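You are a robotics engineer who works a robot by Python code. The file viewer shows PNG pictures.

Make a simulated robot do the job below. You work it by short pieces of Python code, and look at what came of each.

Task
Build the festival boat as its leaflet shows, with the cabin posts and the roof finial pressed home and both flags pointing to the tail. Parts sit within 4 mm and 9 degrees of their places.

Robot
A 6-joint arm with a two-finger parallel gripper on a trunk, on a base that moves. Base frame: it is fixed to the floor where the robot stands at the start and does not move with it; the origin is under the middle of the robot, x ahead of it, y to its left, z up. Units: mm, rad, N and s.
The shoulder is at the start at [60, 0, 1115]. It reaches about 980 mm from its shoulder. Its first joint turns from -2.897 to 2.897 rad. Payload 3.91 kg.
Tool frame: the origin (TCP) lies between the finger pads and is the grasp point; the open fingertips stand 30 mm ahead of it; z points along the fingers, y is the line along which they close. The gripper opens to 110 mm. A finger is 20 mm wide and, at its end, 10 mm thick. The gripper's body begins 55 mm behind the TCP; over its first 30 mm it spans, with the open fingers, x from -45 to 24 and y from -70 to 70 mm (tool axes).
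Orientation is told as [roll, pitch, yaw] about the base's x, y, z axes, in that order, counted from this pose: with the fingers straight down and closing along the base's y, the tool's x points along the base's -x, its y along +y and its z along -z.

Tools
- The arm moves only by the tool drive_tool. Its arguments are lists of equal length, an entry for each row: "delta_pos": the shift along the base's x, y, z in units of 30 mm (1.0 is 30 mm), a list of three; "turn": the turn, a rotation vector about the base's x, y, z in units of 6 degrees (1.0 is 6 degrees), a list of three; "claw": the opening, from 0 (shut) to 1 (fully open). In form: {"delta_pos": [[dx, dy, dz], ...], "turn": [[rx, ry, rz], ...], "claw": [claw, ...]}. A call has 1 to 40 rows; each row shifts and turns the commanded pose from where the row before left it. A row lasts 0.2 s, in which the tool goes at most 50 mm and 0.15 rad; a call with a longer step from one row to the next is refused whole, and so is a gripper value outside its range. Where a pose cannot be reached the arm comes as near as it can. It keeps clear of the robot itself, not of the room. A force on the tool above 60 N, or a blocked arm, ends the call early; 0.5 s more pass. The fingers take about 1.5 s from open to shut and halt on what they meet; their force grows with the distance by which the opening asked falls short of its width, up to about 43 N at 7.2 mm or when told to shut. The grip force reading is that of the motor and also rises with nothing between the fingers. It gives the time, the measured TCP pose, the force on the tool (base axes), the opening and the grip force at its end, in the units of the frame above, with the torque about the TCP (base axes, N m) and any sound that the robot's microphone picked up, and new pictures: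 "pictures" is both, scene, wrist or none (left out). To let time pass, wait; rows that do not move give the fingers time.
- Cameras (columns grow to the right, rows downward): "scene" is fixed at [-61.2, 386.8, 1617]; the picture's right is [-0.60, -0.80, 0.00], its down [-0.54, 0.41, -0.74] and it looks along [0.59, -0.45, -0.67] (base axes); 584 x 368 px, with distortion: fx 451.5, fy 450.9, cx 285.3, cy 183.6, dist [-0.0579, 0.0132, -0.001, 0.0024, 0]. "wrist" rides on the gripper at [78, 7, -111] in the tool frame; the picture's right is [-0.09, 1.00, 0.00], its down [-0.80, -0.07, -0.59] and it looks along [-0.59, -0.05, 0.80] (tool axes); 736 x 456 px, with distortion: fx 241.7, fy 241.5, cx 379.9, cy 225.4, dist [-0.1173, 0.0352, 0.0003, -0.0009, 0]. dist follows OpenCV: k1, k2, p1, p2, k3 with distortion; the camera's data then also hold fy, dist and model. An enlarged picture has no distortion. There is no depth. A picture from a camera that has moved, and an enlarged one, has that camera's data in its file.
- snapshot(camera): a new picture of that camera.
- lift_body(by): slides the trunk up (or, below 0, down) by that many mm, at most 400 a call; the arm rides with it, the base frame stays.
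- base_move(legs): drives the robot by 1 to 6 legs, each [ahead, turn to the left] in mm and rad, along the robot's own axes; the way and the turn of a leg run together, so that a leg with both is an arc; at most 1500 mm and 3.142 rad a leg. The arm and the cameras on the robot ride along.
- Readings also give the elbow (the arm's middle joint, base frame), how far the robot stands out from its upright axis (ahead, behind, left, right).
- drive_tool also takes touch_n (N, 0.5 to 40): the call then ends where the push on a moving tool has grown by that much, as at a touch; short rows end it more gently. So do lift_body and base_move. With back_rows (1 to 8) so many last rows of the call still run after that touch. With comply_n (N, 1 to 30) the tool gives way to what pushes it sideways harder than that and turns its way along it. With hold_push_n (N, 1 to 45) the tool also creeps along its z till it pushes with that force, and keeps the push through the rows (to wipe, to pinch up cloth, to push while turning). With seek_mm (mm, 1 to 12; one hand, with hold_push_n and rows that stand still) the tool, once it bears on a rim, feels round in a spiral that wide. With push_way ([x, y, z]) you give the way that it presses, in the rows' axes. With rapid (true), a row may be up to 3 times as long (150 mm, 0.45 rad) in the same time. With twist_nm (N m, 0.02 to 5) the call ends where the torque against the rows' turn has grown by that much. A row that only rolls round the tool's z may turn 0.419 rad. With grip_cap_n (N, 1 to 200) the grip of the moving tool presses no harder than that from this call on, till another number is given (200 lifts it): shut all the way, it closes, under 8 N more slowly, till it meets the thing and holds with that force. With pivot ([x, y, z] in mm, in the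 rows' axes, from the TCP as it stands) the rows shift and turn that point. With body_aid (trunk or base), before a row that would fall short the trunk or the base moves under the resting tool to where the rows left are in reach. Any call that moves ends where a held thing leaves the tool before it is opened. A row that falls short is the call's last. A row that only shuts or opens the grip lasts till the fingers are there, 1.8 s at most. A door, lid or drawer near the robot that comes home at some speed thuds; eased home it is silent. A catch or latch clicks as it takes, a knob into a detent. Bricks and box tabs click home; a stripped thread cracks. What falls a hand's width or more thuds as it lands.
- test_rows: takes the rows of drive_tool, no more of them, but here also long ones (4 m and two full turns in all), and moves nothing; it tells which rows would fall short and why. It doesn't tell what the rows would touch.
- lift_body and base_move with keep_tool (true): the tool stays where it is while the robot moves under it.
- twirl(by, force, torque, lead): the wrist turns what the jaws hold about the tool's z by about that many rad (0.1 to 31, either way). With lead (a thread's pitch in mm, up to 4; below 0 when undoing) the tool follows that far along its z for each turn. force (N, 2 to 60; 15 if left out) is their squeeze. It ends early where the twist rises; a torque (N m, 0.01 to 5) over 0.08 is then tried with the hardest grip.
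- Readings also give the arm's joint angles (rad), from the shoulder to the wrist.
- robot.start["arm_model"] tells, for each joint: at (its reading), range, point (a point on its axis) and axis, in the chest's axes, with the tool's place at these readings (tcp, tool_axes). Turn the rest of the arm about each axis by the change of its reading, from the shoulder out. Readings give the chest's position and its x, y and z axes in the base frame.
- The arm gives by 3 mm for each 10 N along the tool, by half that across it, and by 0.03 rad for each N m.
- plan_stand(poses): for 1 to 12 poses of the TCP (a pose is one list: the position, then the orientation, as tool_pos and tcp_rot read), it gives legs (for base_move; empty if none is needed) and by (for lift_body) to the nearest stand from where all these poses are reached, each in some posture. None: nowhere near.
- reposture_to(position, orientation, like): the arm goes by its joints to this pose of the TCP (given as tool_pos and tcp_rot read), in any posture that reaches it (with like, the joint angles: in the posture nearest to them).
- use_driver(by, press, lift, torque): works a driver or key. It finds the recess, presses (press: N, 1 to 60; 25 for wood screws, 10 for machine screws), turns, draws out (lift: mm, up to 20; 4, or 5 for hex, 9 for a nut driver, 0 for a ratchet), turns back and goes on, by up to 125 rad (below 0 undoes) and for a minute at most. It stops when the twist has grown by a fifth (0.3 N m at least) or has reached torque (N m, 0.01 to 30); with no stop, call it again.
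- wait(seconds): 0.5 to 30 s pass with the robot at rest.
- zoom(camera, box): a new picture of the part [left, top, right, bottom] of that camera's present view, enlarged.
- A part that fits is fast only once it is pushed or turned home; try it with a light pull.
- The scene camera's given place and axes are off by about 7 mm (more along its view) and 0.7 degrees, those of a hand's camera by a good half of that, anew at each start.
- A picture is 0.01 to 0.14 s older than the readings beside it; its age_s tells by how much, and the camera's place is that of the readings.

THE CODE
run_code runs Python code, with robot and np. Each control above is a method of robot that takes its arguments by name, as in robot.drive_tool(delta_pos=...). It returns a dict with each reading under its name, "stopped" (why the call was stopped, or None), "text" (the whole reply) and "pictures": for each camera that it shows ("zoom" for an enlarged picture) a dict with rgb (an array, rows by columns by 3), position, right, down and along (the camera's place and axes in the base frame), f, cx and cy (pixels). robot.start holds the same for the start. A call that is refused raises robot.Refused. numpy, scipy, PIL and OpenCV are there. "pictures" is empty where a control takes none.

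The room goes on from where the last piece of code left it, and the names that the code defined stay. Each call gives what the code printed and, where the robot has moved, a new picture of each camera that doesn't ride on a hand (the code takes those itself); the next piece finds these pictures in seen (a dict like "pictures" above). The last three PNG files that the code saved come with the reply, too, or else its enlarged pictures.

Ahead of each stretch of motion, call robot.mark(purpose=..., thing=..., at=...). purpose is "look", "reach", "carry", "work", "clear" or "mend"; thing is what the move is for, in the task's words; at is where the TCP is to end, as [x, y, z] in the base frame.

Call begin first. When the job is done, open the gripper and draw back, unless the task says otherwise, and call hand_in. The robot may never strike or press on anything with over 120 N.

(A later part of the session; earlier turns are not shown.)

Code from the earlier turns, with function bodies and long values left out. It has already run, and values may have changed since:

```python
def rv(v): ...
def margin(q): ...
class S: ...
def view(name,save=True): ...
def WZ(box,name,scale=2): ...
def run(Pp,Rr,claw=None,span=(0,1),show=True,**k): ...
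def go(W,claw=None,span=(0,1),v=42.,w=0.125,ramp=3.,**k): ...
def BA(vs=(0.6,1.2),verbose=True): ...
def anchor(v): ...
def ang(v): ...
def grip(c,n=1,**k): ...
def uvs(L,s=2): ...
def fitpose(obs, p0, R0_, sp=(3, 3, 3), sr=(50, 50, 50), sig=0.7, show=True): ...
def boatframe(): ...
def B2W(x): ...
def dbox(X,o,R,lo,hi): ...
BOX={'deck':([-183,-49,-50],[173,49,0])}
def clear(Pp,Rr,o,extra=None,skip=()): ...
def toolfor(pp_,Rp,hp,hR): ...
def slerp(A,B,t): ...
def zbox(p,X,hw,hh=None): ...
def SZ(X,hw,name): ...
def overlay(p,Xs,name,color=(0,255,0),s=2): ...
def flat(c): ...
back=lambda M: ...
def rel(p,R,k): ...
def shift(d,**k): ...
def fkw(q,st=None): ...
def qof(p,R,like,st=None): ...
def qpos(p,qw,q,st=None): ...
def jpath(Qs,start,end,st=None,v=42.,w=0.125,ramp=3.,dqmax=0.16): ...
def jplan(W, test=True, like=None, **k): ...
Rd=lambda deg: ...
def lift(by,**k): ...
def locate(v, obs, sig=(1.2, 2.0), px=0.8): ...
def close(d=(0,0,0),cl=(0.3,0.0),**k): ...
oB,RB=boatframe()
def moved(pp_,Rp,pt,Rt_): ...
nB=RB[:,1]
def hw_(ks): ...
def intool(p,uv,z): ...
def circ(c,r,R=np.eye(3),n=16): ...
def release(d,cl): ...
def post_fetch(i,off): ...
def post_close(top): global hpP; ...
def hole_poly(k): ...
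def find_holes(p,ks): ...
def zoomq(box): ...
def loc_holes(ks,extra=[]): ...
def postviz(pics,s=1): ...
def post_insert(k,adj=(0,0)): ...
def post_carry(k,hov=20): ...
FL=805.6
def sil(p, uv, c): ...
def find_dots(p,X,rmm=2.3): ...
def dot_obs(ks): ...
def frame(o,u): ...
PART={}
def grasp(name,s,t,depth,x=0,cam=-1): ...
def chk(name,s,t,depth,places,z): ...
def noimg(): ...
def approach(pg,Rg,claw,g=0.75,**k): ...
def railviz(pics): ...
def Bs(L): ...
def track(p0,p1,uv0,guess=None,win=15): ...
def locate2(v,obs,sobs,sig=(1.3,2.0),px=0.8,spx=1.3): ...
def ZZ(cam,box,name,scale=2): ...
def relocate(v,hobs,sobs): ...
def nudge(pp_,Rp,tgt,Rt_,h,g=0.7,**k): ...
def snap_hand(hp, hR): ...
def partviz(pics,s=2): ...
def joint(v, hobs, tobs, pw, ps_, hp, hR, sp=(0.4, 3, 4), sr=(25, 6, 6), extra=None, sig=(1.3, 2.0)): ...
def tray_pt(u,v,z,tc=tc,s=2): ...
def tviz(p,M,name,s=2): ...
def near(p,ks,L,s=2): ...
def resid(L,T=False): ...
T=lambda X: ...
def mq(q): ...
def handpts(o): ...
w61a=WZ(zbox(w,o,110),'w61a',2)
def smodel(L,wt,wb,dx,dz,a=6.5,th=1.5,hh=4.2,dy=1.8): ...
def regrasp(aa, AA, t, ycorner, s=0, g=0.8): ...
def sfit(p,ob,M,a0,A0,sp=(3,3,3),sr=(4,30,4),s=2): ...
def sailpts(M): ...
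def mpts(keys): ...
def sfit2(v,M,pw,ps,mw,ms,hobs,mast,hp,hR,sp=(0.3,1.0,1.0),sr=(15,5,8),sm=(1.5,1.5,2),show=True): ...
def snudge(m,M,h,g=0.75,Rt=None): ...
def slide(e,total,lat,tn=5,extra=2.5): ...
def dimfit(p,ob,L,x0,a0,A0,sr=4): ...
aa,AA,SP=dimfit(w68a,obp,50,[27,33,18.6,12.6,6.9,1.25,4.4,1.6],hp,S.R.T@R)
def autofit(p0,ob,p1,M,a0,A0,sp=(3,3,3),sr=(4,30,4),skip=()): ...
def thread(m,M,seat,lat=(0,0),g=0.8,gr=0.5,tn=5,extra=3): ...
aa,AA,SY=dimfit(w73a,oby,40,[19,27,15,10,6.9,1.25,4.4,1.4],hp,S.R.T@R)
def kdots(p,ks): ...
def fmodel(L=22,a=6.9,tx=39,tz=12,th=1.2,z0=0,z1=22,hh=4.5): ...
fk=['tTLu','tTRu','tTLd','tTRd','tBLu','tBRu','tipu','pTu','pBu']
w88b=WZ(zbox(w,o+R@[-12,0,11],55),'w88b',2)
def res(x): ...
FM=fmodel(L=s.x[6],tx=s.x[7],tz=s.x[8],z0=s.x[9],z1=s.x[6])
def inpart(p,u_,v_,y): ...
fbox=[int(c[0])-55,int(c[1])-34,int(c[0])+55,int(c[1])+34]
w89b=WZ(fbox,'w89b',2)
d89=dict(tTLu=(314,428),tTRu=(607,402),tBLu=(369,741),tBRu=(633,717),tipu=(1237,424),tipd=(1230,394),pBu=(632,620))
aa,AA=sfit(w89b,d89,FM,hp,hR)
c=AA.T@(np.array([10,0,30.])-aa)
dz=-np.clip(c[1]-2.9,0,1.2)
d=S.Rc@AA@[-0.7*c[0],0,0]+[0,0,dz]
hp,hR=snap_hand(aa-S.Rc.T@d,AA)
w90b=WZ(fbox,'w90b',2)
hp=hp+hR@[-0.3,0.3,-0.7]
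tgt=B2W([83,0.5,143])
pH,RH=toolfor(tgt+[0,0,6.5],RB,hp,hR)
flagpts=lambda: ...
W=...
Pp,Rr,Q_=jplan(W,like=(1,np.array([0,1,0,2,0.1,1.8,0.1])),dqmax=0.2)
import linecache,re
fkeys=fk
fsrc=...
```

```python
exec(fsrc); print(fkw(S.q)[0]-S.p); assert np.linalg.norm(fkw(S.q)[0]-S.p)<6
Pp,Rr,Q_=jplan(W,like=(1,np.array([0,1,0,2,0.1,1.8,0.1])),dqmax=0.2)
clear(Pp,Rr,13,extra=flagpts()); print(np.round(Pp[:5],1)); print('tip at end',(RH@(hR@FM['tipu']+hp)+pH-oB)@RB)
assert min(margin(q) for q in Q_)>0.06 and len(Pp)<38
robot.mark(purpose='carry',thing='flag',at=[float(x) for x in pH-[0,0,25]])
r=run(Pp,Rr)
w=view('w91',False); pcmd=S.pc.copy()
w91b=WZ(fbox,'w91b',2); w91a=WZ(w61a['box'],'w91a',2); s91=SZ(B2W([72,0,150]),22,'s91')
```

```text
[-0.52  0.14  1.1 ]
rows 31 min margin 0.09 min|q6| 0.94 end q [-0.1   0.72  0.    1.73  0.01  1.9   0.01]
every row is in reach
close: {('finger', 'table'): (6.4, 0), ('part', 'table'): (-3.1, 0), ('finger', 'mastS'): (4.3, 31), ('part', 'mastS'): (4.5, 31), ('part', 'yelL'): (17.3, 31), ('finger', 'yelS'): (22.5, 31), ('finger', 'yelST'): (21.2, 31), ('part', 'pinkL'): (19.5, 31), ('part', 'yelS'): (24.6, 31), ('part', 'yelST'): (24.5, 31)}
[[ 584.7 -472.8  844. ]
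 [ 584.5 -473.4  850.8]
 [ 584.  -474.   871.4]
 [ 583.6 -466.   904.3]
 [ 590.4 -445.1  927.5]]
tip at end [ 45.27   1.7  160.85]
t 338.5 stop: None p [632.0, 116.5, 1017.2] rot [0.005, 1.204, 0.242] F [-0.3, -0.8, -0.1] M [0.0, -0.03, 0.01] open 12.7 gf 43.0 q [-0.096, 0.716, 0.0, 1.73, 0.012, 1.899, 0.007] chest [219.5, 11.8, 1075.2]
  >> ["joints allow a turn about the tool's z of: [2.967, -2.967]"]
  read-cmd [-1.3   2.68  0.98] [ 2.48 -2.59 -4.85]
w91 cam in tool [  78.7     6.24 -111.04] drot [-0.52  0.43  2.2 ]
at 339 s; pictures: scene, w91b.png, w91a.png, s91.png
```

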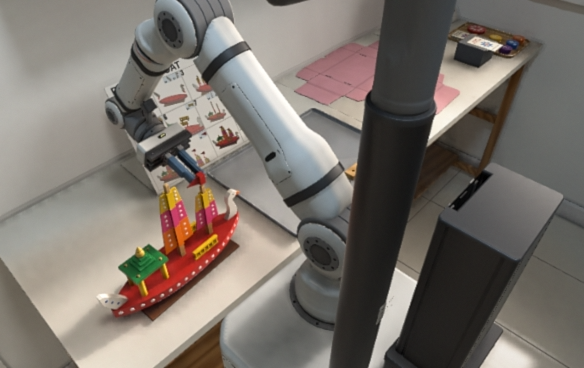

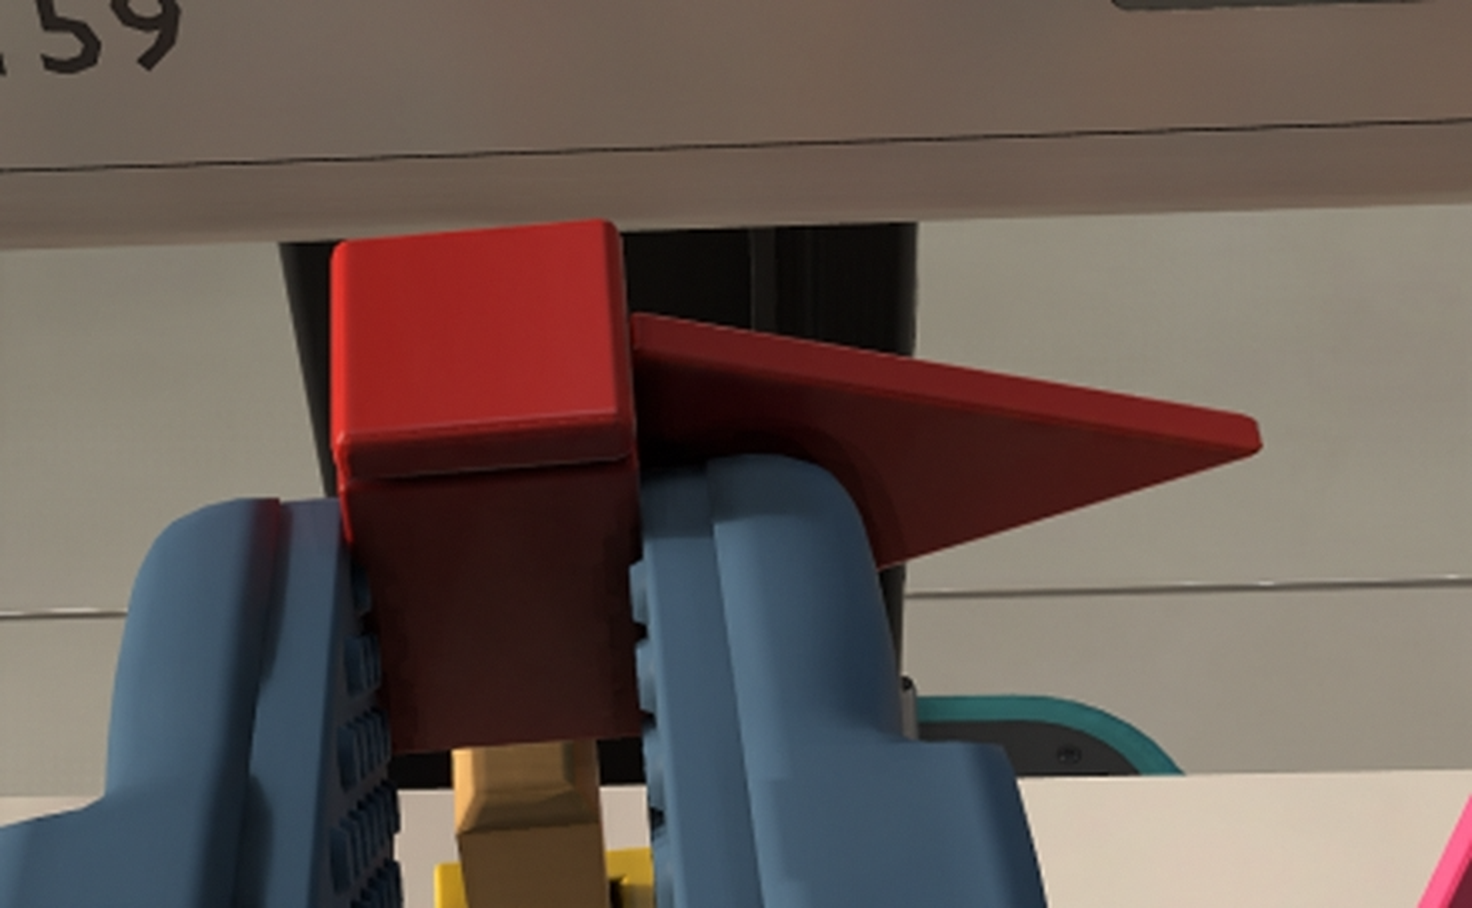

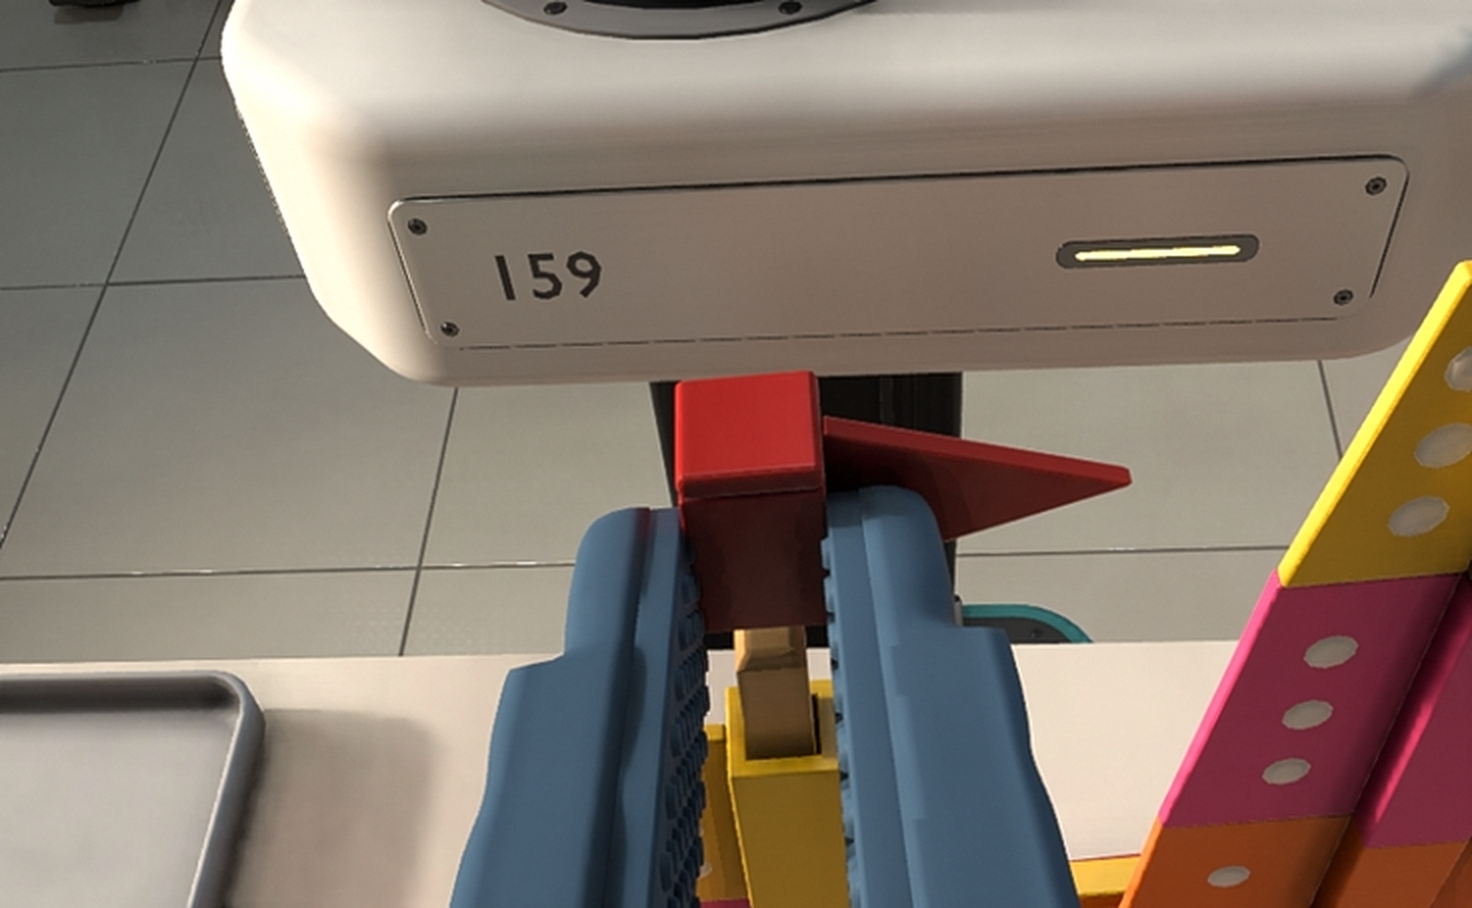

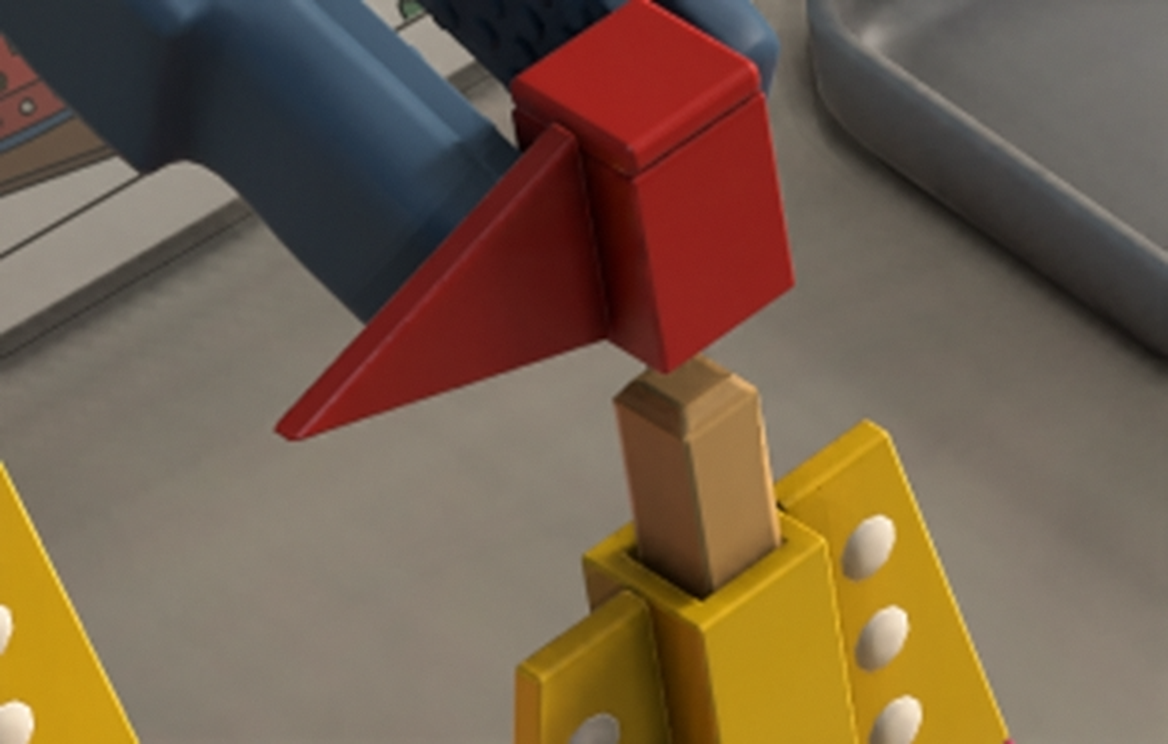

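```python
for sx,n in((1,'L'),(-1,'R')):
    for sy,f in((1,'u'),(-1,'d')): FM['s'+n+f]=np.array([sx*6.9,sy*6.9,20.0])
hp1,hR1=hp.copy(),hR.copy()
pw=[(w91b,dict(tTLu=(336,446),tTRu=(630,418),tTLd=(333,242),tTRd=(617,217),tipu=(1263,450),tipd=(1256,418),tBLu=(391,753),sLu=(343,484),sRu=(636,457)))]
ps=[(s91,dict(tTLd=(759,72),tTRd=(634,153),tTRu=(511,86),tBLd=(795,285),tBRd=(667,375),pBd=(609,339),tipd=(291,442),tipu=(275,430),sLd=(764,94),sRd=(637,178),sRu=(513,108)))]
mw=[(w91b,{'++':(458,832),'-+':(603,821)})]; ms=[(s91,{'--':(690,441),'+-':(760,393),'-+':(613,402)})]
hobs=[(w91a,Bs([SY[k]+[0,0.4,165] for k in('d2Lu',)]+[SP[k]+[0,0.3,120] for k in('d0Lu','d1Lu','d2Lu')]),uvs([(1419,516),(1331,652),(1308,715),(1287,771)]))]
hp,hR,m=sfit2('w91',FM,pw,ps,mw,ms,hobs,'S',hp1,hR1,sr=(8,8,8),sm=(.7,.7,.4)); print(S.pc-pcmd); noimg()
```

```text
view [-1.41  0.9   0.11 -0.71  1.8   4.12] hand [-0.    0.27  0.42  7.95 -0.43 -5.75] mast [ 82.88   0.39 140.42]
   [-1.5, -0.2, 3.1, 2.9, 1.6, -1.3, 1.3, -1.0, 0.0, -0.5, -0.8, -3.4, -0.7, 2.6, -1.7, -0.5, -0.3, 2.2]
   [6.0, -4.0, -2.1, 5.3, -2.9, -3.1, 0.8, 1.9, -1.8, 2.6, 3.9, -3.1, 3.2, 1.1, -2.2, -0.6, 4.4, -1.7, -1.4, 4.6, -1.0, -0.8]
   [1.8, 0.2, -0.7, 0.2]
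   [-2.5, 1.8, 0.6, -1.7, 3.6, -0.9]
   [-2.5, -0.5, -0.9, -1.3, -1.2, -1.0, -1.3, -0.6]
mouth rel. mast top [-0.25  0.07 10.76] tilt deg [ 0.53  0.17 -0.24] true-read [ 0.89 -2.41  0.33]
[-0.41  0.27  1.31]
at 339 s; pictures: n.png
```

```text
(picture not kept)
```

```python
r=thread(m,FM,125,gr=0.4,g=0.8)
s92=SZ(B2W([72,0,135]),22,'s92')
```

```text
t 341.3 stop: stopped in row 11: the force on the tool changed by as much as was asked; the commanded pose now lies on the row's line, as far along as the tool got p [633.4, 115.2, 990.3] rot [0.005, 1.204, 0.242] F [0.9, 0.7, 2.6] M [0.02, 0.05, -0.01] open 12.7 gf 43.3 q [-0.096, 0.766, 0.0, 1.726, 0.012, 1.854, 0.005] chest [219.5, 11.8, 1075.2]
["joints allow a turn about the tool's z of: [2.967, -2.967]", "stopped in row 11: the force on the tool changed by as much as was asked; the commanded pose now lies on the row's line, as far along as the tool got"] went [  1.6    1.05 -26.9 ] of 26.188540260545437 rows 13
at 341 s; pictures: scene, s92.png
```

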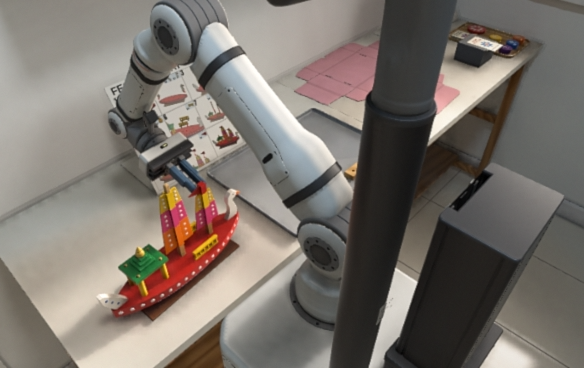

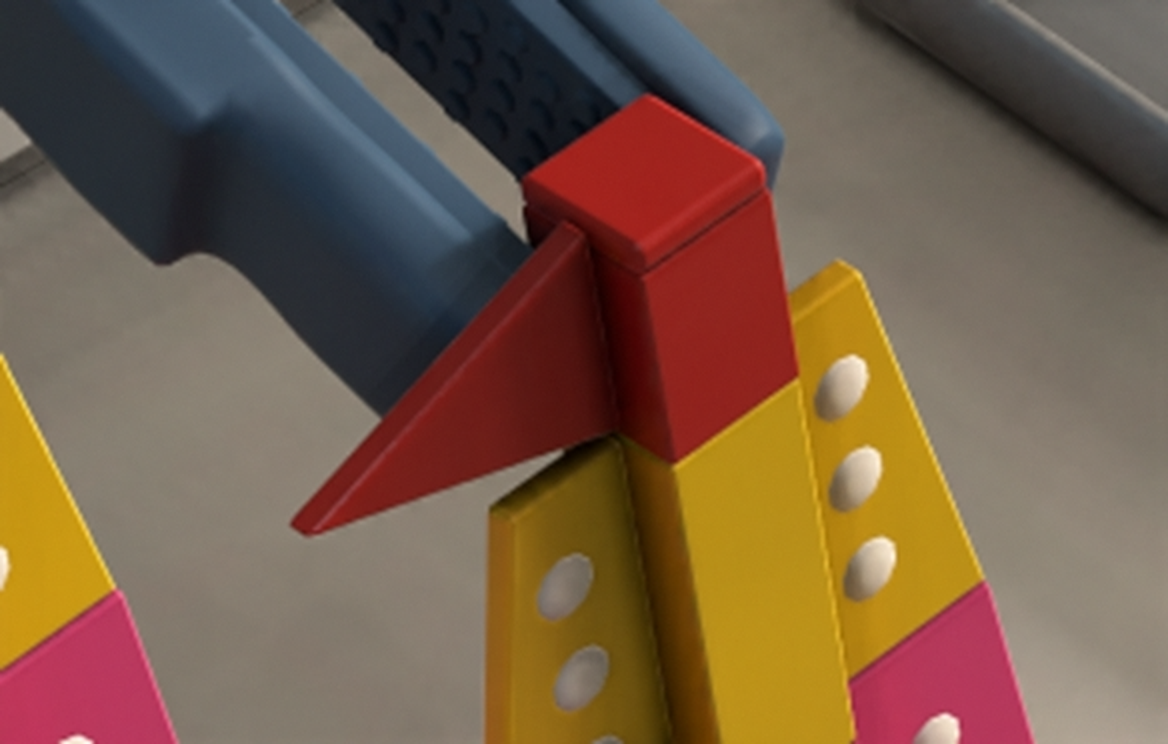

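```python
BOX['flagS']=([45,-2,125],[90,2,148]); BOX['flagST']=([76,-7,125],[90,7,148])
pg,Rg=grasp('flag1',7.0,21,FL+9)
p0=S.pc.copy(); bk=p0+28*nB+[0,0,12]
W=[(bk,S.Rc),(np.array([685,-40,1005.]),0.27),(np.array([675,-220,960.]),0.72),(pg+[0,3,50],0.97),(pg+[0,0,13],Rg)]
Pp,Rr,Q_=jplan(W,like=(1,np.array([0,1,0,2,-1.2,0.3,2.0])),dqmax=0.2)
clear(Pp,Rr,20); print(np.round(Pp[::2]));print(Q_[::3])
```

```text
rows 24 min margin 0.08 min|q6| 0.29 end q [ 0.72  0.6   0.    2.18 -1.2   0.29  2.  ]
every row is in reach
close: {('finger', 'mastS'): (2.4, 0), ('finger', 'yelS'): (8.9, 0), ('finger', 'yelST'): (4.2, 0), ('finger', 'flagS'): (1.8, 0), ('finger', 'flagST'): (1.4, 0), ('finger', 'table'): (21.6, 24)}
[[ 634.  113.  991.]
 [ 658.  119. 1001.]
 [ 669.   83. 1005.]
 [ 676.   40. 1007.]
 [ 682.   -5. 1007.]
 [ 686.  -52. 1003.]
 [ 686.  -97.  996.]
 [ 683. -142.  987.]
 [ 680. -183.  976.]
 [ 675. -221.  959.]
 [ 662. -256.  931.]
 [ 648. -274.  886.]
 [ 649. -276.  859.]]
[[-0.09  0.77  0.    1.73  0.01  1.85  0.  ]
 [-0.07  0.77  0.    1.64 -0.03  1.89  0.05]
 [ 0.03  0.67  0.    1.71 -0.16  1.71  0.27]
 [ 0.13  0.58  0.    1.78 -0.29  1.52  0.5 ]
 [ 0.23  0.52  0.    1.88 -0.46  1.3   0.77]
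 [ 0.34  0.47  0.    2.   -0.65  1.04  1.08]
 [ 0.47  0.44  0.    2.11 -0.87  0.74  1.45]
 [ 0.66  0.48  0.    2.2  -1.12  0.4   1.86]
 [ 0.72  0.6   0.    2.18 -1.2   0.29  2.  ]]
at 341 s; pictures: scene
```

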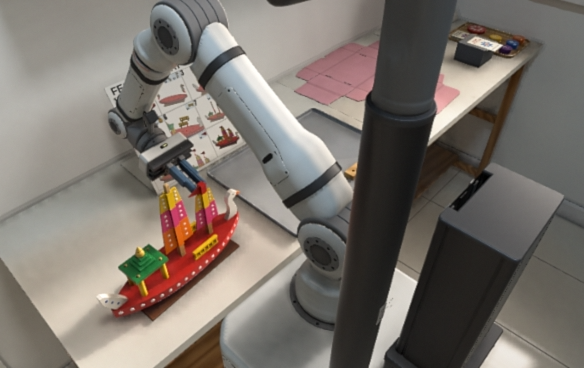

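```python
robot.mark(purpose='clear',thing='flag',at=[float(x) for x in S.p])
grip(0.18)
robot.mark(purpose='reach',thing='flag',at=[float(x) for x in pg])
r=run(Pp,Rr)
w=view('w93',False); o,R=PART['flag1']
hp,hR=S.Rc.T@(np.r_[o[:2],810.]-S.pc),S.Rc.T@R
w93b=WZ(w88b['box'],'w93b',2); tviz(w93b,[FM[k] for k in fkeys],'w93b')
s93=SZ(B2W([30,0,110]),75,'s93')
```

```text
t 341.9 stop: None p [633.0, 114.6, 990.5] rot [0.005, 1.206, 0.242] F [0.6, -0.2, 0.8] M [-0.03, -0.05, 0.0] open 19.6 gf 0.0 q [-0.096, 0.766, 0.0, 1.73, 0.012, 1.852, 0.005] chest [219.5, 11.8, 1075.2]
  >> ['mean force: [-0.08, 0.45, 0.8]', "joints allow a turn about the tool's z of: [2.967, -2.967]"]
t 347.1 stop: None p [646.8, -273.1, 860.1] rot [0.006, -0.369, -1.403] F [-1.1, 0.3, 0.6] M [0.0, 0.01, 0.01] open 19.6 gf 0.0 q [0.714, 0.593, 0.0, 2.196, -1.23, 0.286, 2.026] chest [219.5, 11.6, 1075.2]
  >> ["joints allow a turn about the tool's z of: [1.047, -5.061]"]
  read-cmd [-1.96  2.51  0.91] [-1.5  -5.94 -0.02]
w93 cam in tool [  77.98    6.18 -110.96] drot [ 0.64 -0.39 -1.31]
[[322, 449], [599, 423], [320, 265], [584, 240], [374, 756], [621, 735], [1186, 458], [593, 345], [614, 647]]
at 347 s; pictures: scene, w93b.png, s93.png
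```

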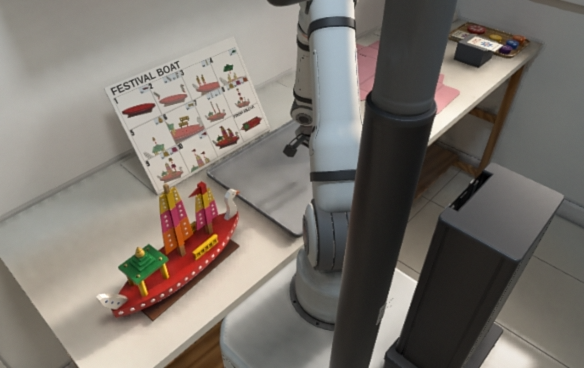

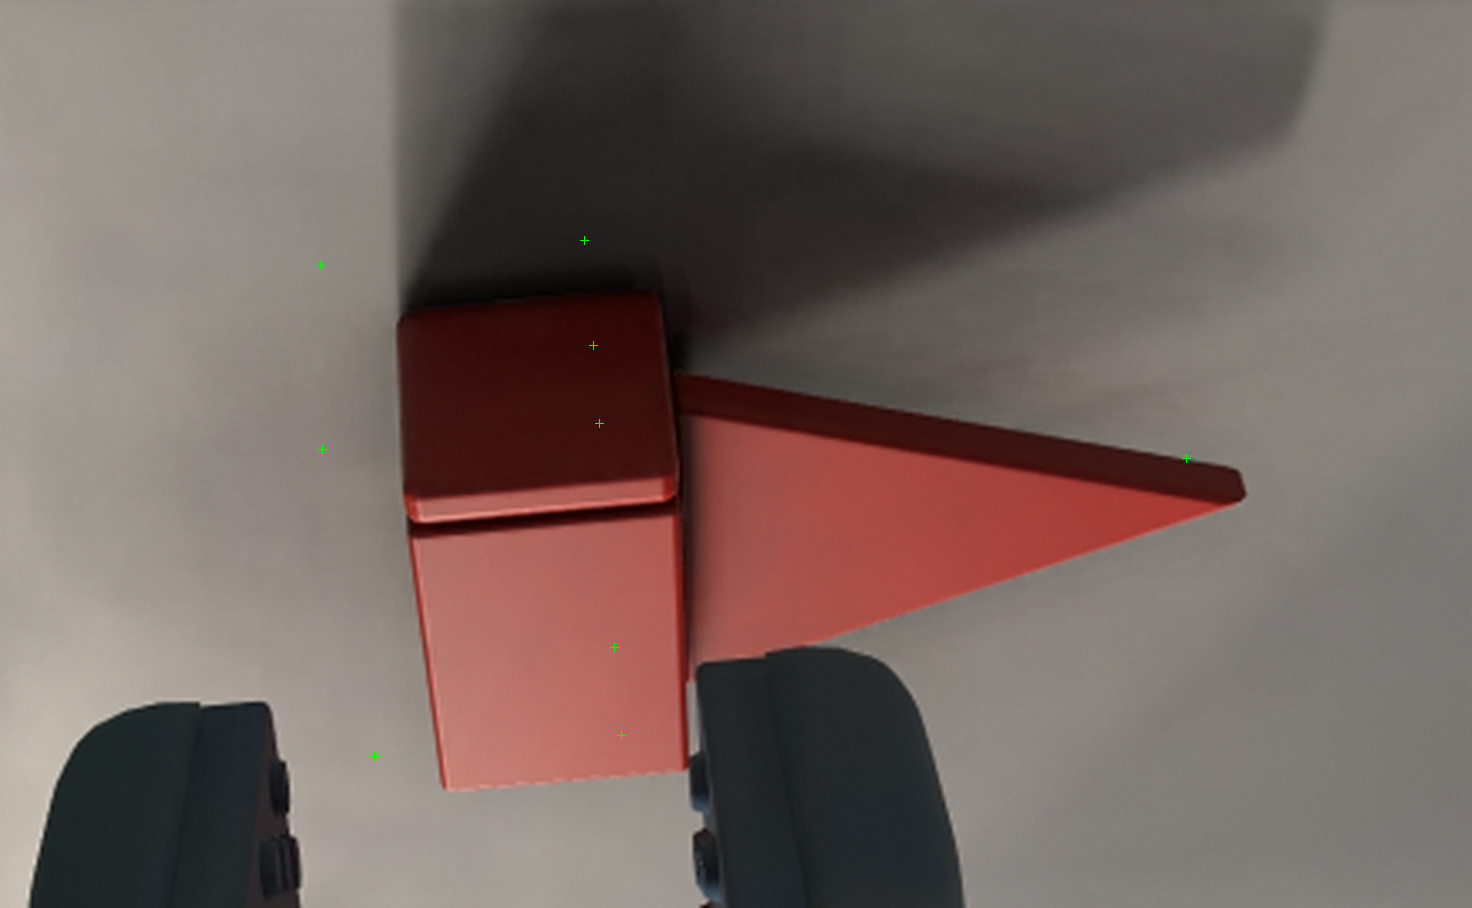

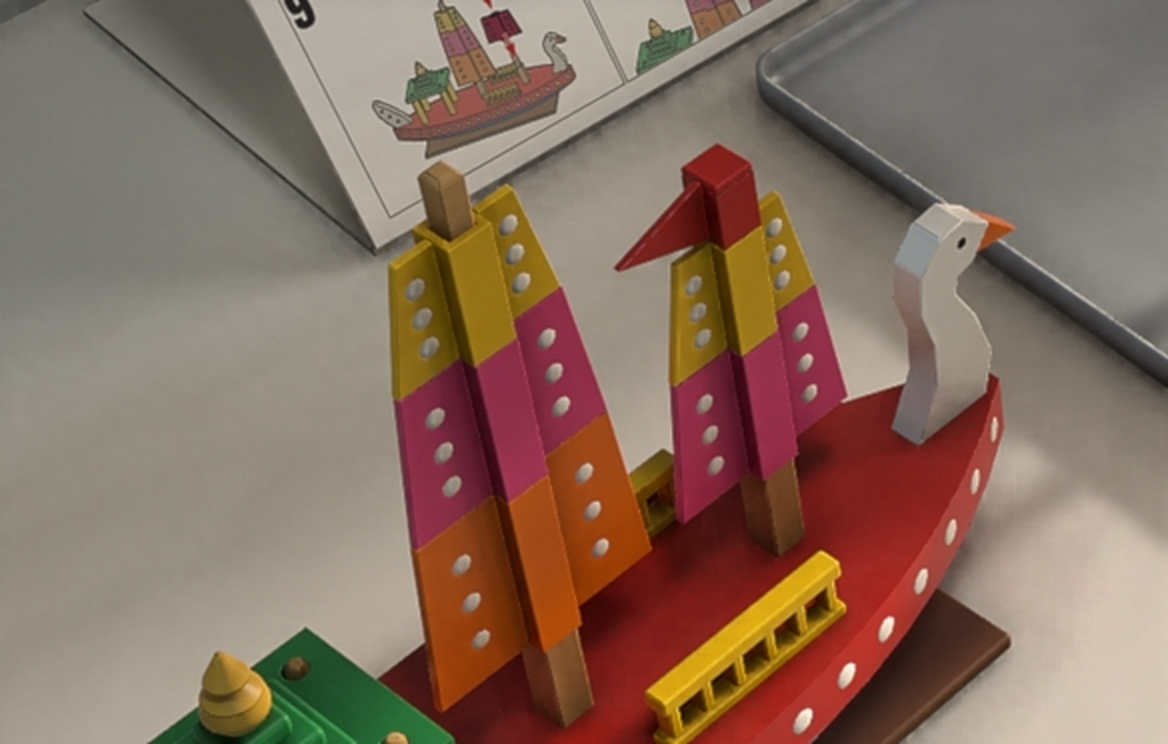

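```python
d93=dict(tTLu=(403,496),tTRu=(679,474),tTLd=(398,315),tTRd=(659,291),tBLu=(444,791),tBRu=(687,770),tipu=(1246,501),tipd=(1239,468),pBu=(688,683),sLu=(409,530),sRu=(679,505))
aa,AA=sfit(w93b,d93,FM,hp,S.R.T@R,sp=(4,3,4)); print(S.p+S.R@aa)
p_,R_,oS,RS=regrasp(aa,AA,21,3.8,s=6.3,g=0.9)
mid=p_.copy(); mid[2]=S.pc[2]-6; mid[:2]=S.pc[:2]+0.85*(p_-S.pc)[:2]
r=go([(mid,slerp(S.Rc,R_,0.85)),(p_,R_)],v=5,ramp=1.5,touch_n=2.5)
w=view('w94',False)
hp,hR=S.Rc.T@(oS-S.pc),S.Rc.T@RS
w94b=WZ(fbox,'w94b',2); tviz(w94b,[FM[k] for k in d93],'w94b')
```

```text
fit d [-3.71 -0.35 -3.83 -0.96 -1.12 -2.7 ] sd [0.05 0.21 0.2  2.79 2.38 2.51] res px [ 2.   0.1 -2.4 -2.8  0.8 -2.1 -0.8 -2.7  3.2  1.1  2.7  1.1  0.3 -0.6 -0.2  1.3 -6.1  0.6  1.1  1.8 -0.8  2.4]
[ 654.4  -293.82  810.61]
move [  4.44  -3.84 -14.15] rot [-0.   -0.   -1.12]
t 348.6 stop: None p [650.6, -277.5, 846.8] rot [0.006, -0.369, -1.403] F [-0.4, 0.3, 0.0] M [-0.03, 0.01, 0.0] open 19.6 gf 0.0 q [0.717, 0.632, 0.0, 2.176, -1.295, 0.279, 2.091] chest [219.5, 11.7, 1075.2]
  >> ["joints allow a turn about the tool's z of: [0.873, -5.061]"]
  read-cmd [-2.16  1.56  1.76] [-1.51 -5.94  0.99]
w94 cam in tool [  79.2     7.42 -111.43] drot [-1.84 -0.96 -1.32]
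[[341, 449], [636, 423], [338, 244], [618, 218], [395, 751], [656, 729], [1256, 444], [1248, 409], [649, 632], [348, 486], [638, 460]]
at 349 s; pictures: scene, w94b.png
```

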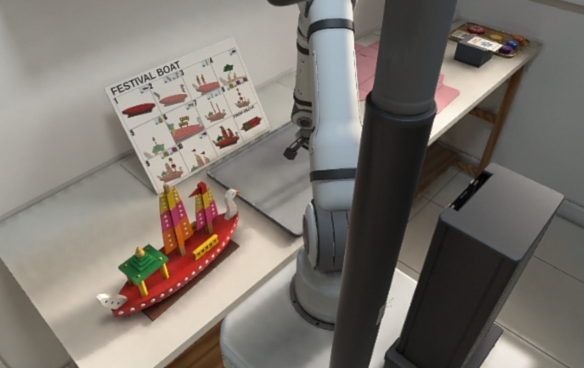

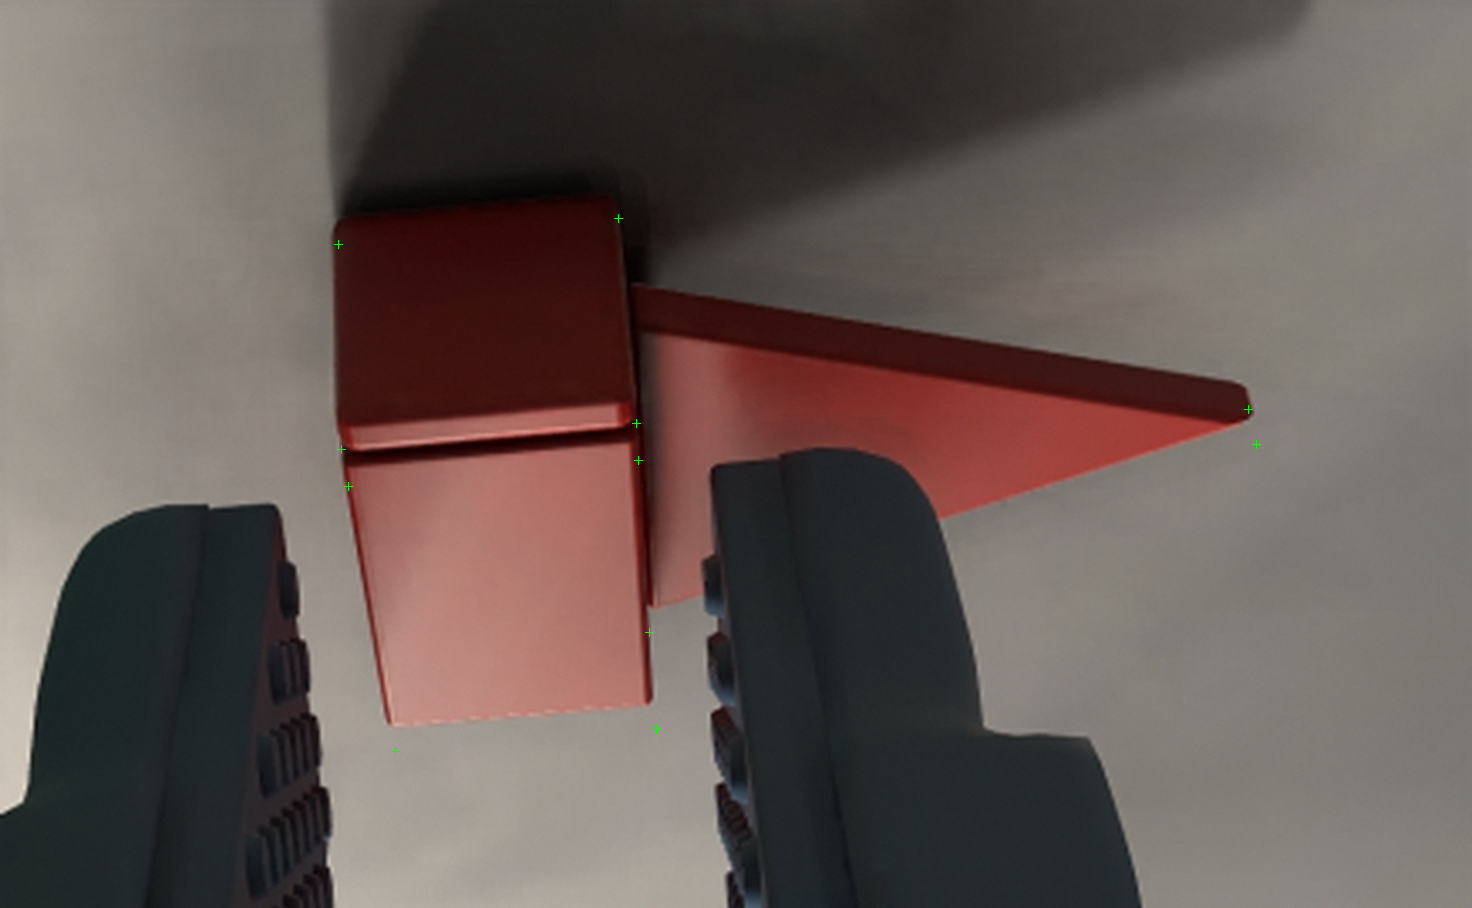

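```python
d94=dict(tTLu=(339,422),tTRu=(634,398),tTLd=(334,222),tTRd=(615,196),tBLu=(389,727),tBRu=(653,703),tipu=(1253,418),tipd=(1246,383),pBu=(650,608),sLu=(345,460),sRu=(637,433))
aa,AA=sfit(w94b,d94,FM,hp,hR); c=AA.T@(np.array([10,0,30.])-aa); print(c, 'yaw',np.degrees(np.arcsin(AA[1,2])))
assert 2<c[1]<6.5
dz=-np.clip(c[1]-2.9,0,2.5); d=S.Rc@AA@[-0.7*c[0],0,0.7*np.clip(15.5-c[2],-1.5,1.5)]+[0,0,dz]; print(d)
r=close(d,(0.17,0.0))
hp,hR=snap_hand(aa-S.Rc.T@d,AA)
w=view('w95',False); w95b=WZ(fbox,'w95b',2); tviz(w95b,[FM[k] for k in d94],'w95b')
```

```text
fit d [ 0.02 -1.1   0.6  -0.74  0.13  1.44] sd [0.04 0.17 0.18 2.66 2.3  2.34] res px [-0.4  1.6 -0.8 -1.3  1.2 -2.8  0.5 -3.5  4.4  0.4  1.3  2.  -0.2  0.3 -1.2  0.6 -3.7  1.1  0.3  0.6 -1.2  1.2]
[ 0.36  4.86 15.51] yaw -0.0008743334077360446
[ 0.25  0.04 -1.96]
t 349.5 stop: None p [652.6, -277.3, 843.7] rot [0.006, -0.369, -1.403] F [-0.1, -0.5, -0.5] M [-0.03, 0.0, 0.02] open 12.5 gf 43.4 q [0.716, 0.639, 0.0, 2.171, -1.302, 0.279, 2.1] chest [219.5, 11.7, 1075.2]
w95 cam in tool [  78.15    6.79 -112.2 ] drot [ 0.01  0.38 -1.03]
[[331, 454], [628, 428], [329, 247], [611, 221], [387, 756], [649, 735], [1253, 450], [1245, 415], [642, 638], [338, 491], [630, 466]]
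at 350 s; pictures: scene, w95b.png
```

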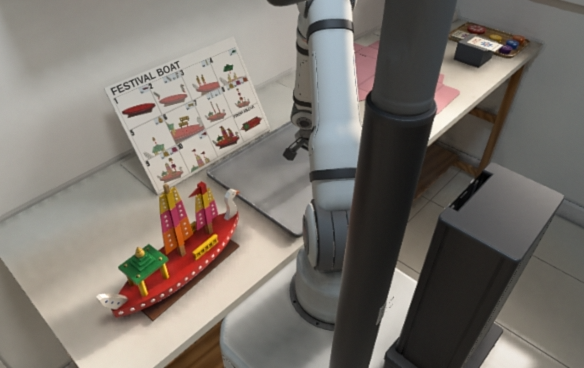

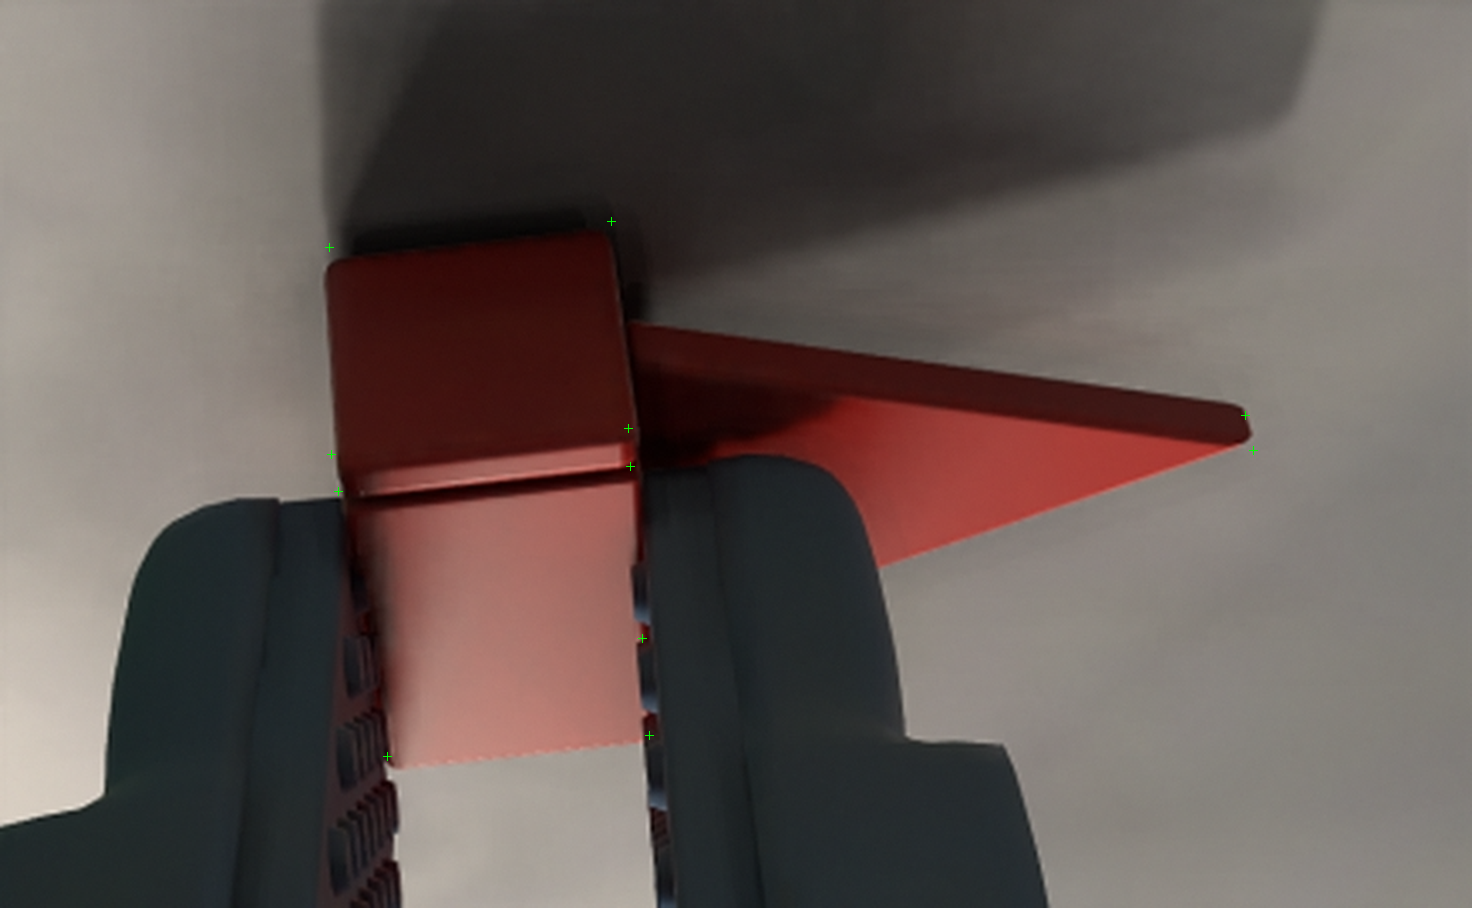

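```python
tgt=B2W([0,0.5,203]); pH,RH=toolfor(tgt+[0,0,7],RB,hp,hR)
robot.mark(purpose='carry',thing='flag',at=[float(x) for x in pH-[0,0,25]])
r=lift(90)
w=view('w96',False); w96b=WZ(fbox,'w96b',2)
```

```text
t 351.1 stop: None p [652.2, -277.8, 933.3] rot [0.006, -0.369, -1.403] F [0.3, -0.1, -0.1] M [-0.02, 0.0, -0.03] open 12.5 gf 43.0 q [0.716, 0.641, 0.0, 2.171, -1.306, 0.279, 2.103] chest [219.1, 11.0, 1163.5]
w96 cam in tool [  79.23    6.98 -112.41] drot [-2.01 -0.85 -1.47]
at 351 s; pictures: scene, w96b.png
```

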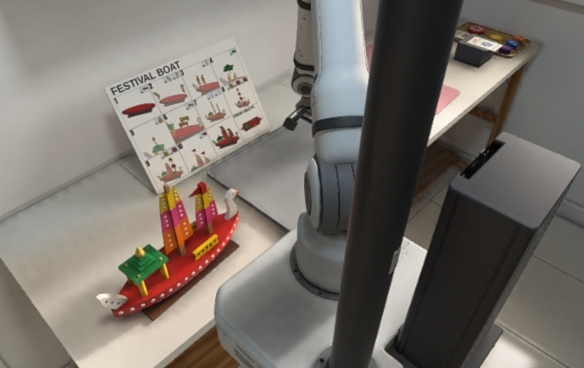

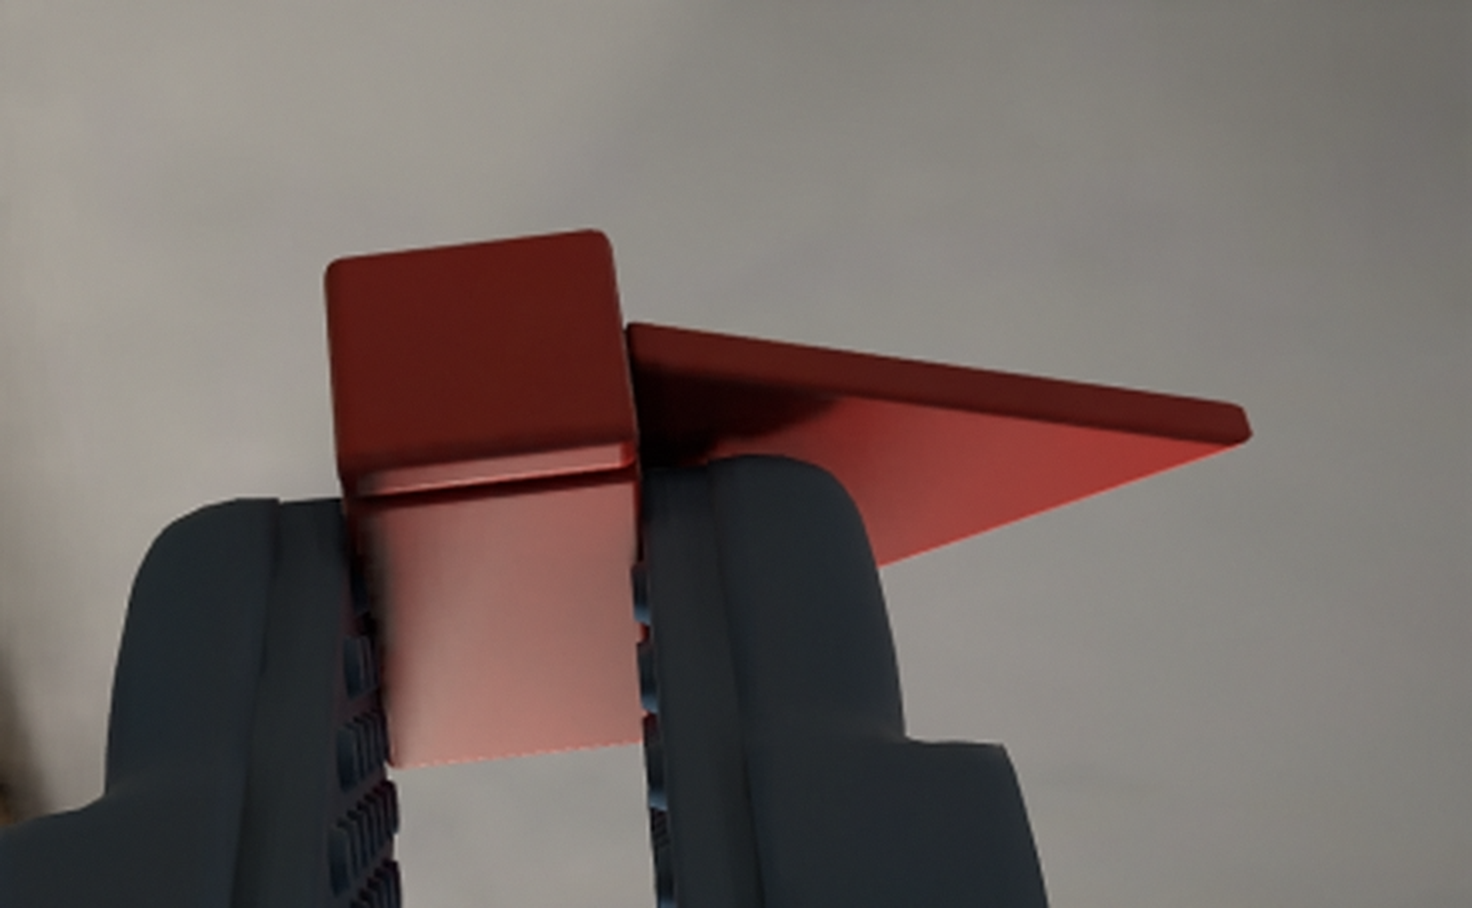

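```python
d96=dict(tTLu=(338,471),tTRu=(635,439),tTLd=(325,262),tTRd=(609,227),tBLu=(392,770),tipu=(1253,438),tipd=(1245,404),sLu=(347,508),sRu=(638,474))
hp,hR=sfit(w96b,d96,FM,hp,hR,sp=(.5,1,1),sr=(8,8,50))
tgt=B2W([0,0.5,203]); pH,RH=toolfor(tgt+[0,0,7],RB,hp,hR); print(S.p-S.pc)
W=[(np.array([672,-215,1000.]),0.15),(np.array([685,-20,1075.]),0.6),(pH+[25,-55,26],0.92),(pH+[0,0,10],RH),(pH,RH)]
Pp,Rr,Q_=jplan(W,like=(0,np.array([0,1,0,2,0.1,1.8,0.1])),dqmax=0.2)
clear(Pp,Rr,13,extra=flagpts()); print(np.round(Pp[::2]))
assert min(margin(q) for q in Q_)>0.06 and len(Pp)<36
r=run(Pp,Rr)
w=view('w97',False); pcmd=S.pc.copy()
w97b=WZ(fbox,'w97b',2); w97a=WZ(w61a['box'],'w97a',2); s97=SZ(B2W([-11,0,212]),22,'s97')
```

```text
fit d [-0.08  0.79  0.2  -9.16 -0.02 37.78] sd [0.05 0.2  0.2  3.83 2.78 2.91] res px [ 0.4  0.5  0.8 -1.9  0.1 -0.7 -0.8  0.9  1.6  0.1  0.5  1.  -1.1 -0.1 -1.9 -0.1  0.3  0.2]
[-0.81  1.22  0.22]
rows 23 min margin 0.16 min|q6| 0.28 end q [-0.23  0.77  0.    1.71  0.17  1.84  0.11]
every row is in reach
close: {('finger', 'mastL'): (4.1, 23), ('part', 'mastL'): (5.0, 23), ('finger', 'yelL'): (23.0, 23), ('finger', 'yelLT'): (21.9, 23), ('part', 'yelL'): (25.1, 23), ('part', 'yelLT'): (25.0, 23)}
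[[ 653. -279.  933.]
 [ 660. -264.  954.]
 [ 672. -218. 1000.]
 [ 675. -170. 1012.]
 [ 686. -114. 1037.]
 [ 689.  -52. 1062.]
 [ 680.    2. 1083.]
 [ 668.   45. 1093.]
 [ 655.   84. 1099.]
 [ 643.  124. 1103.]
 [ 626.  169. 1102.]
 [ 613.  193. 1084.]]
t 356.2 stop: None p [611.3, 195.2, 1077.7] rot [-0.009, 1.187, 0.196] F [0.1, 0.5, -0.7] M [0.01, 0.0, -0.01] open 12.5 gf 42.9 q [-0.232, 0.771, 0.0, 1.714, 0.176, 1.833, 0.119] chest [219.2, 11.1, 1163.5]
  >> ["joints allow a turn about the tool's z of: [2.793, -3.142]"]
  read-cmd [-1.69  1.99  0.33] [-2.69 -4.56 -0.05]
w97 cam in tool [  77.77    7.12 -111.94] drot [-1.43 -2.56  0.5 ]
at 356 s; pictures: scene, w97b.png, w97a.png, s97.png
```

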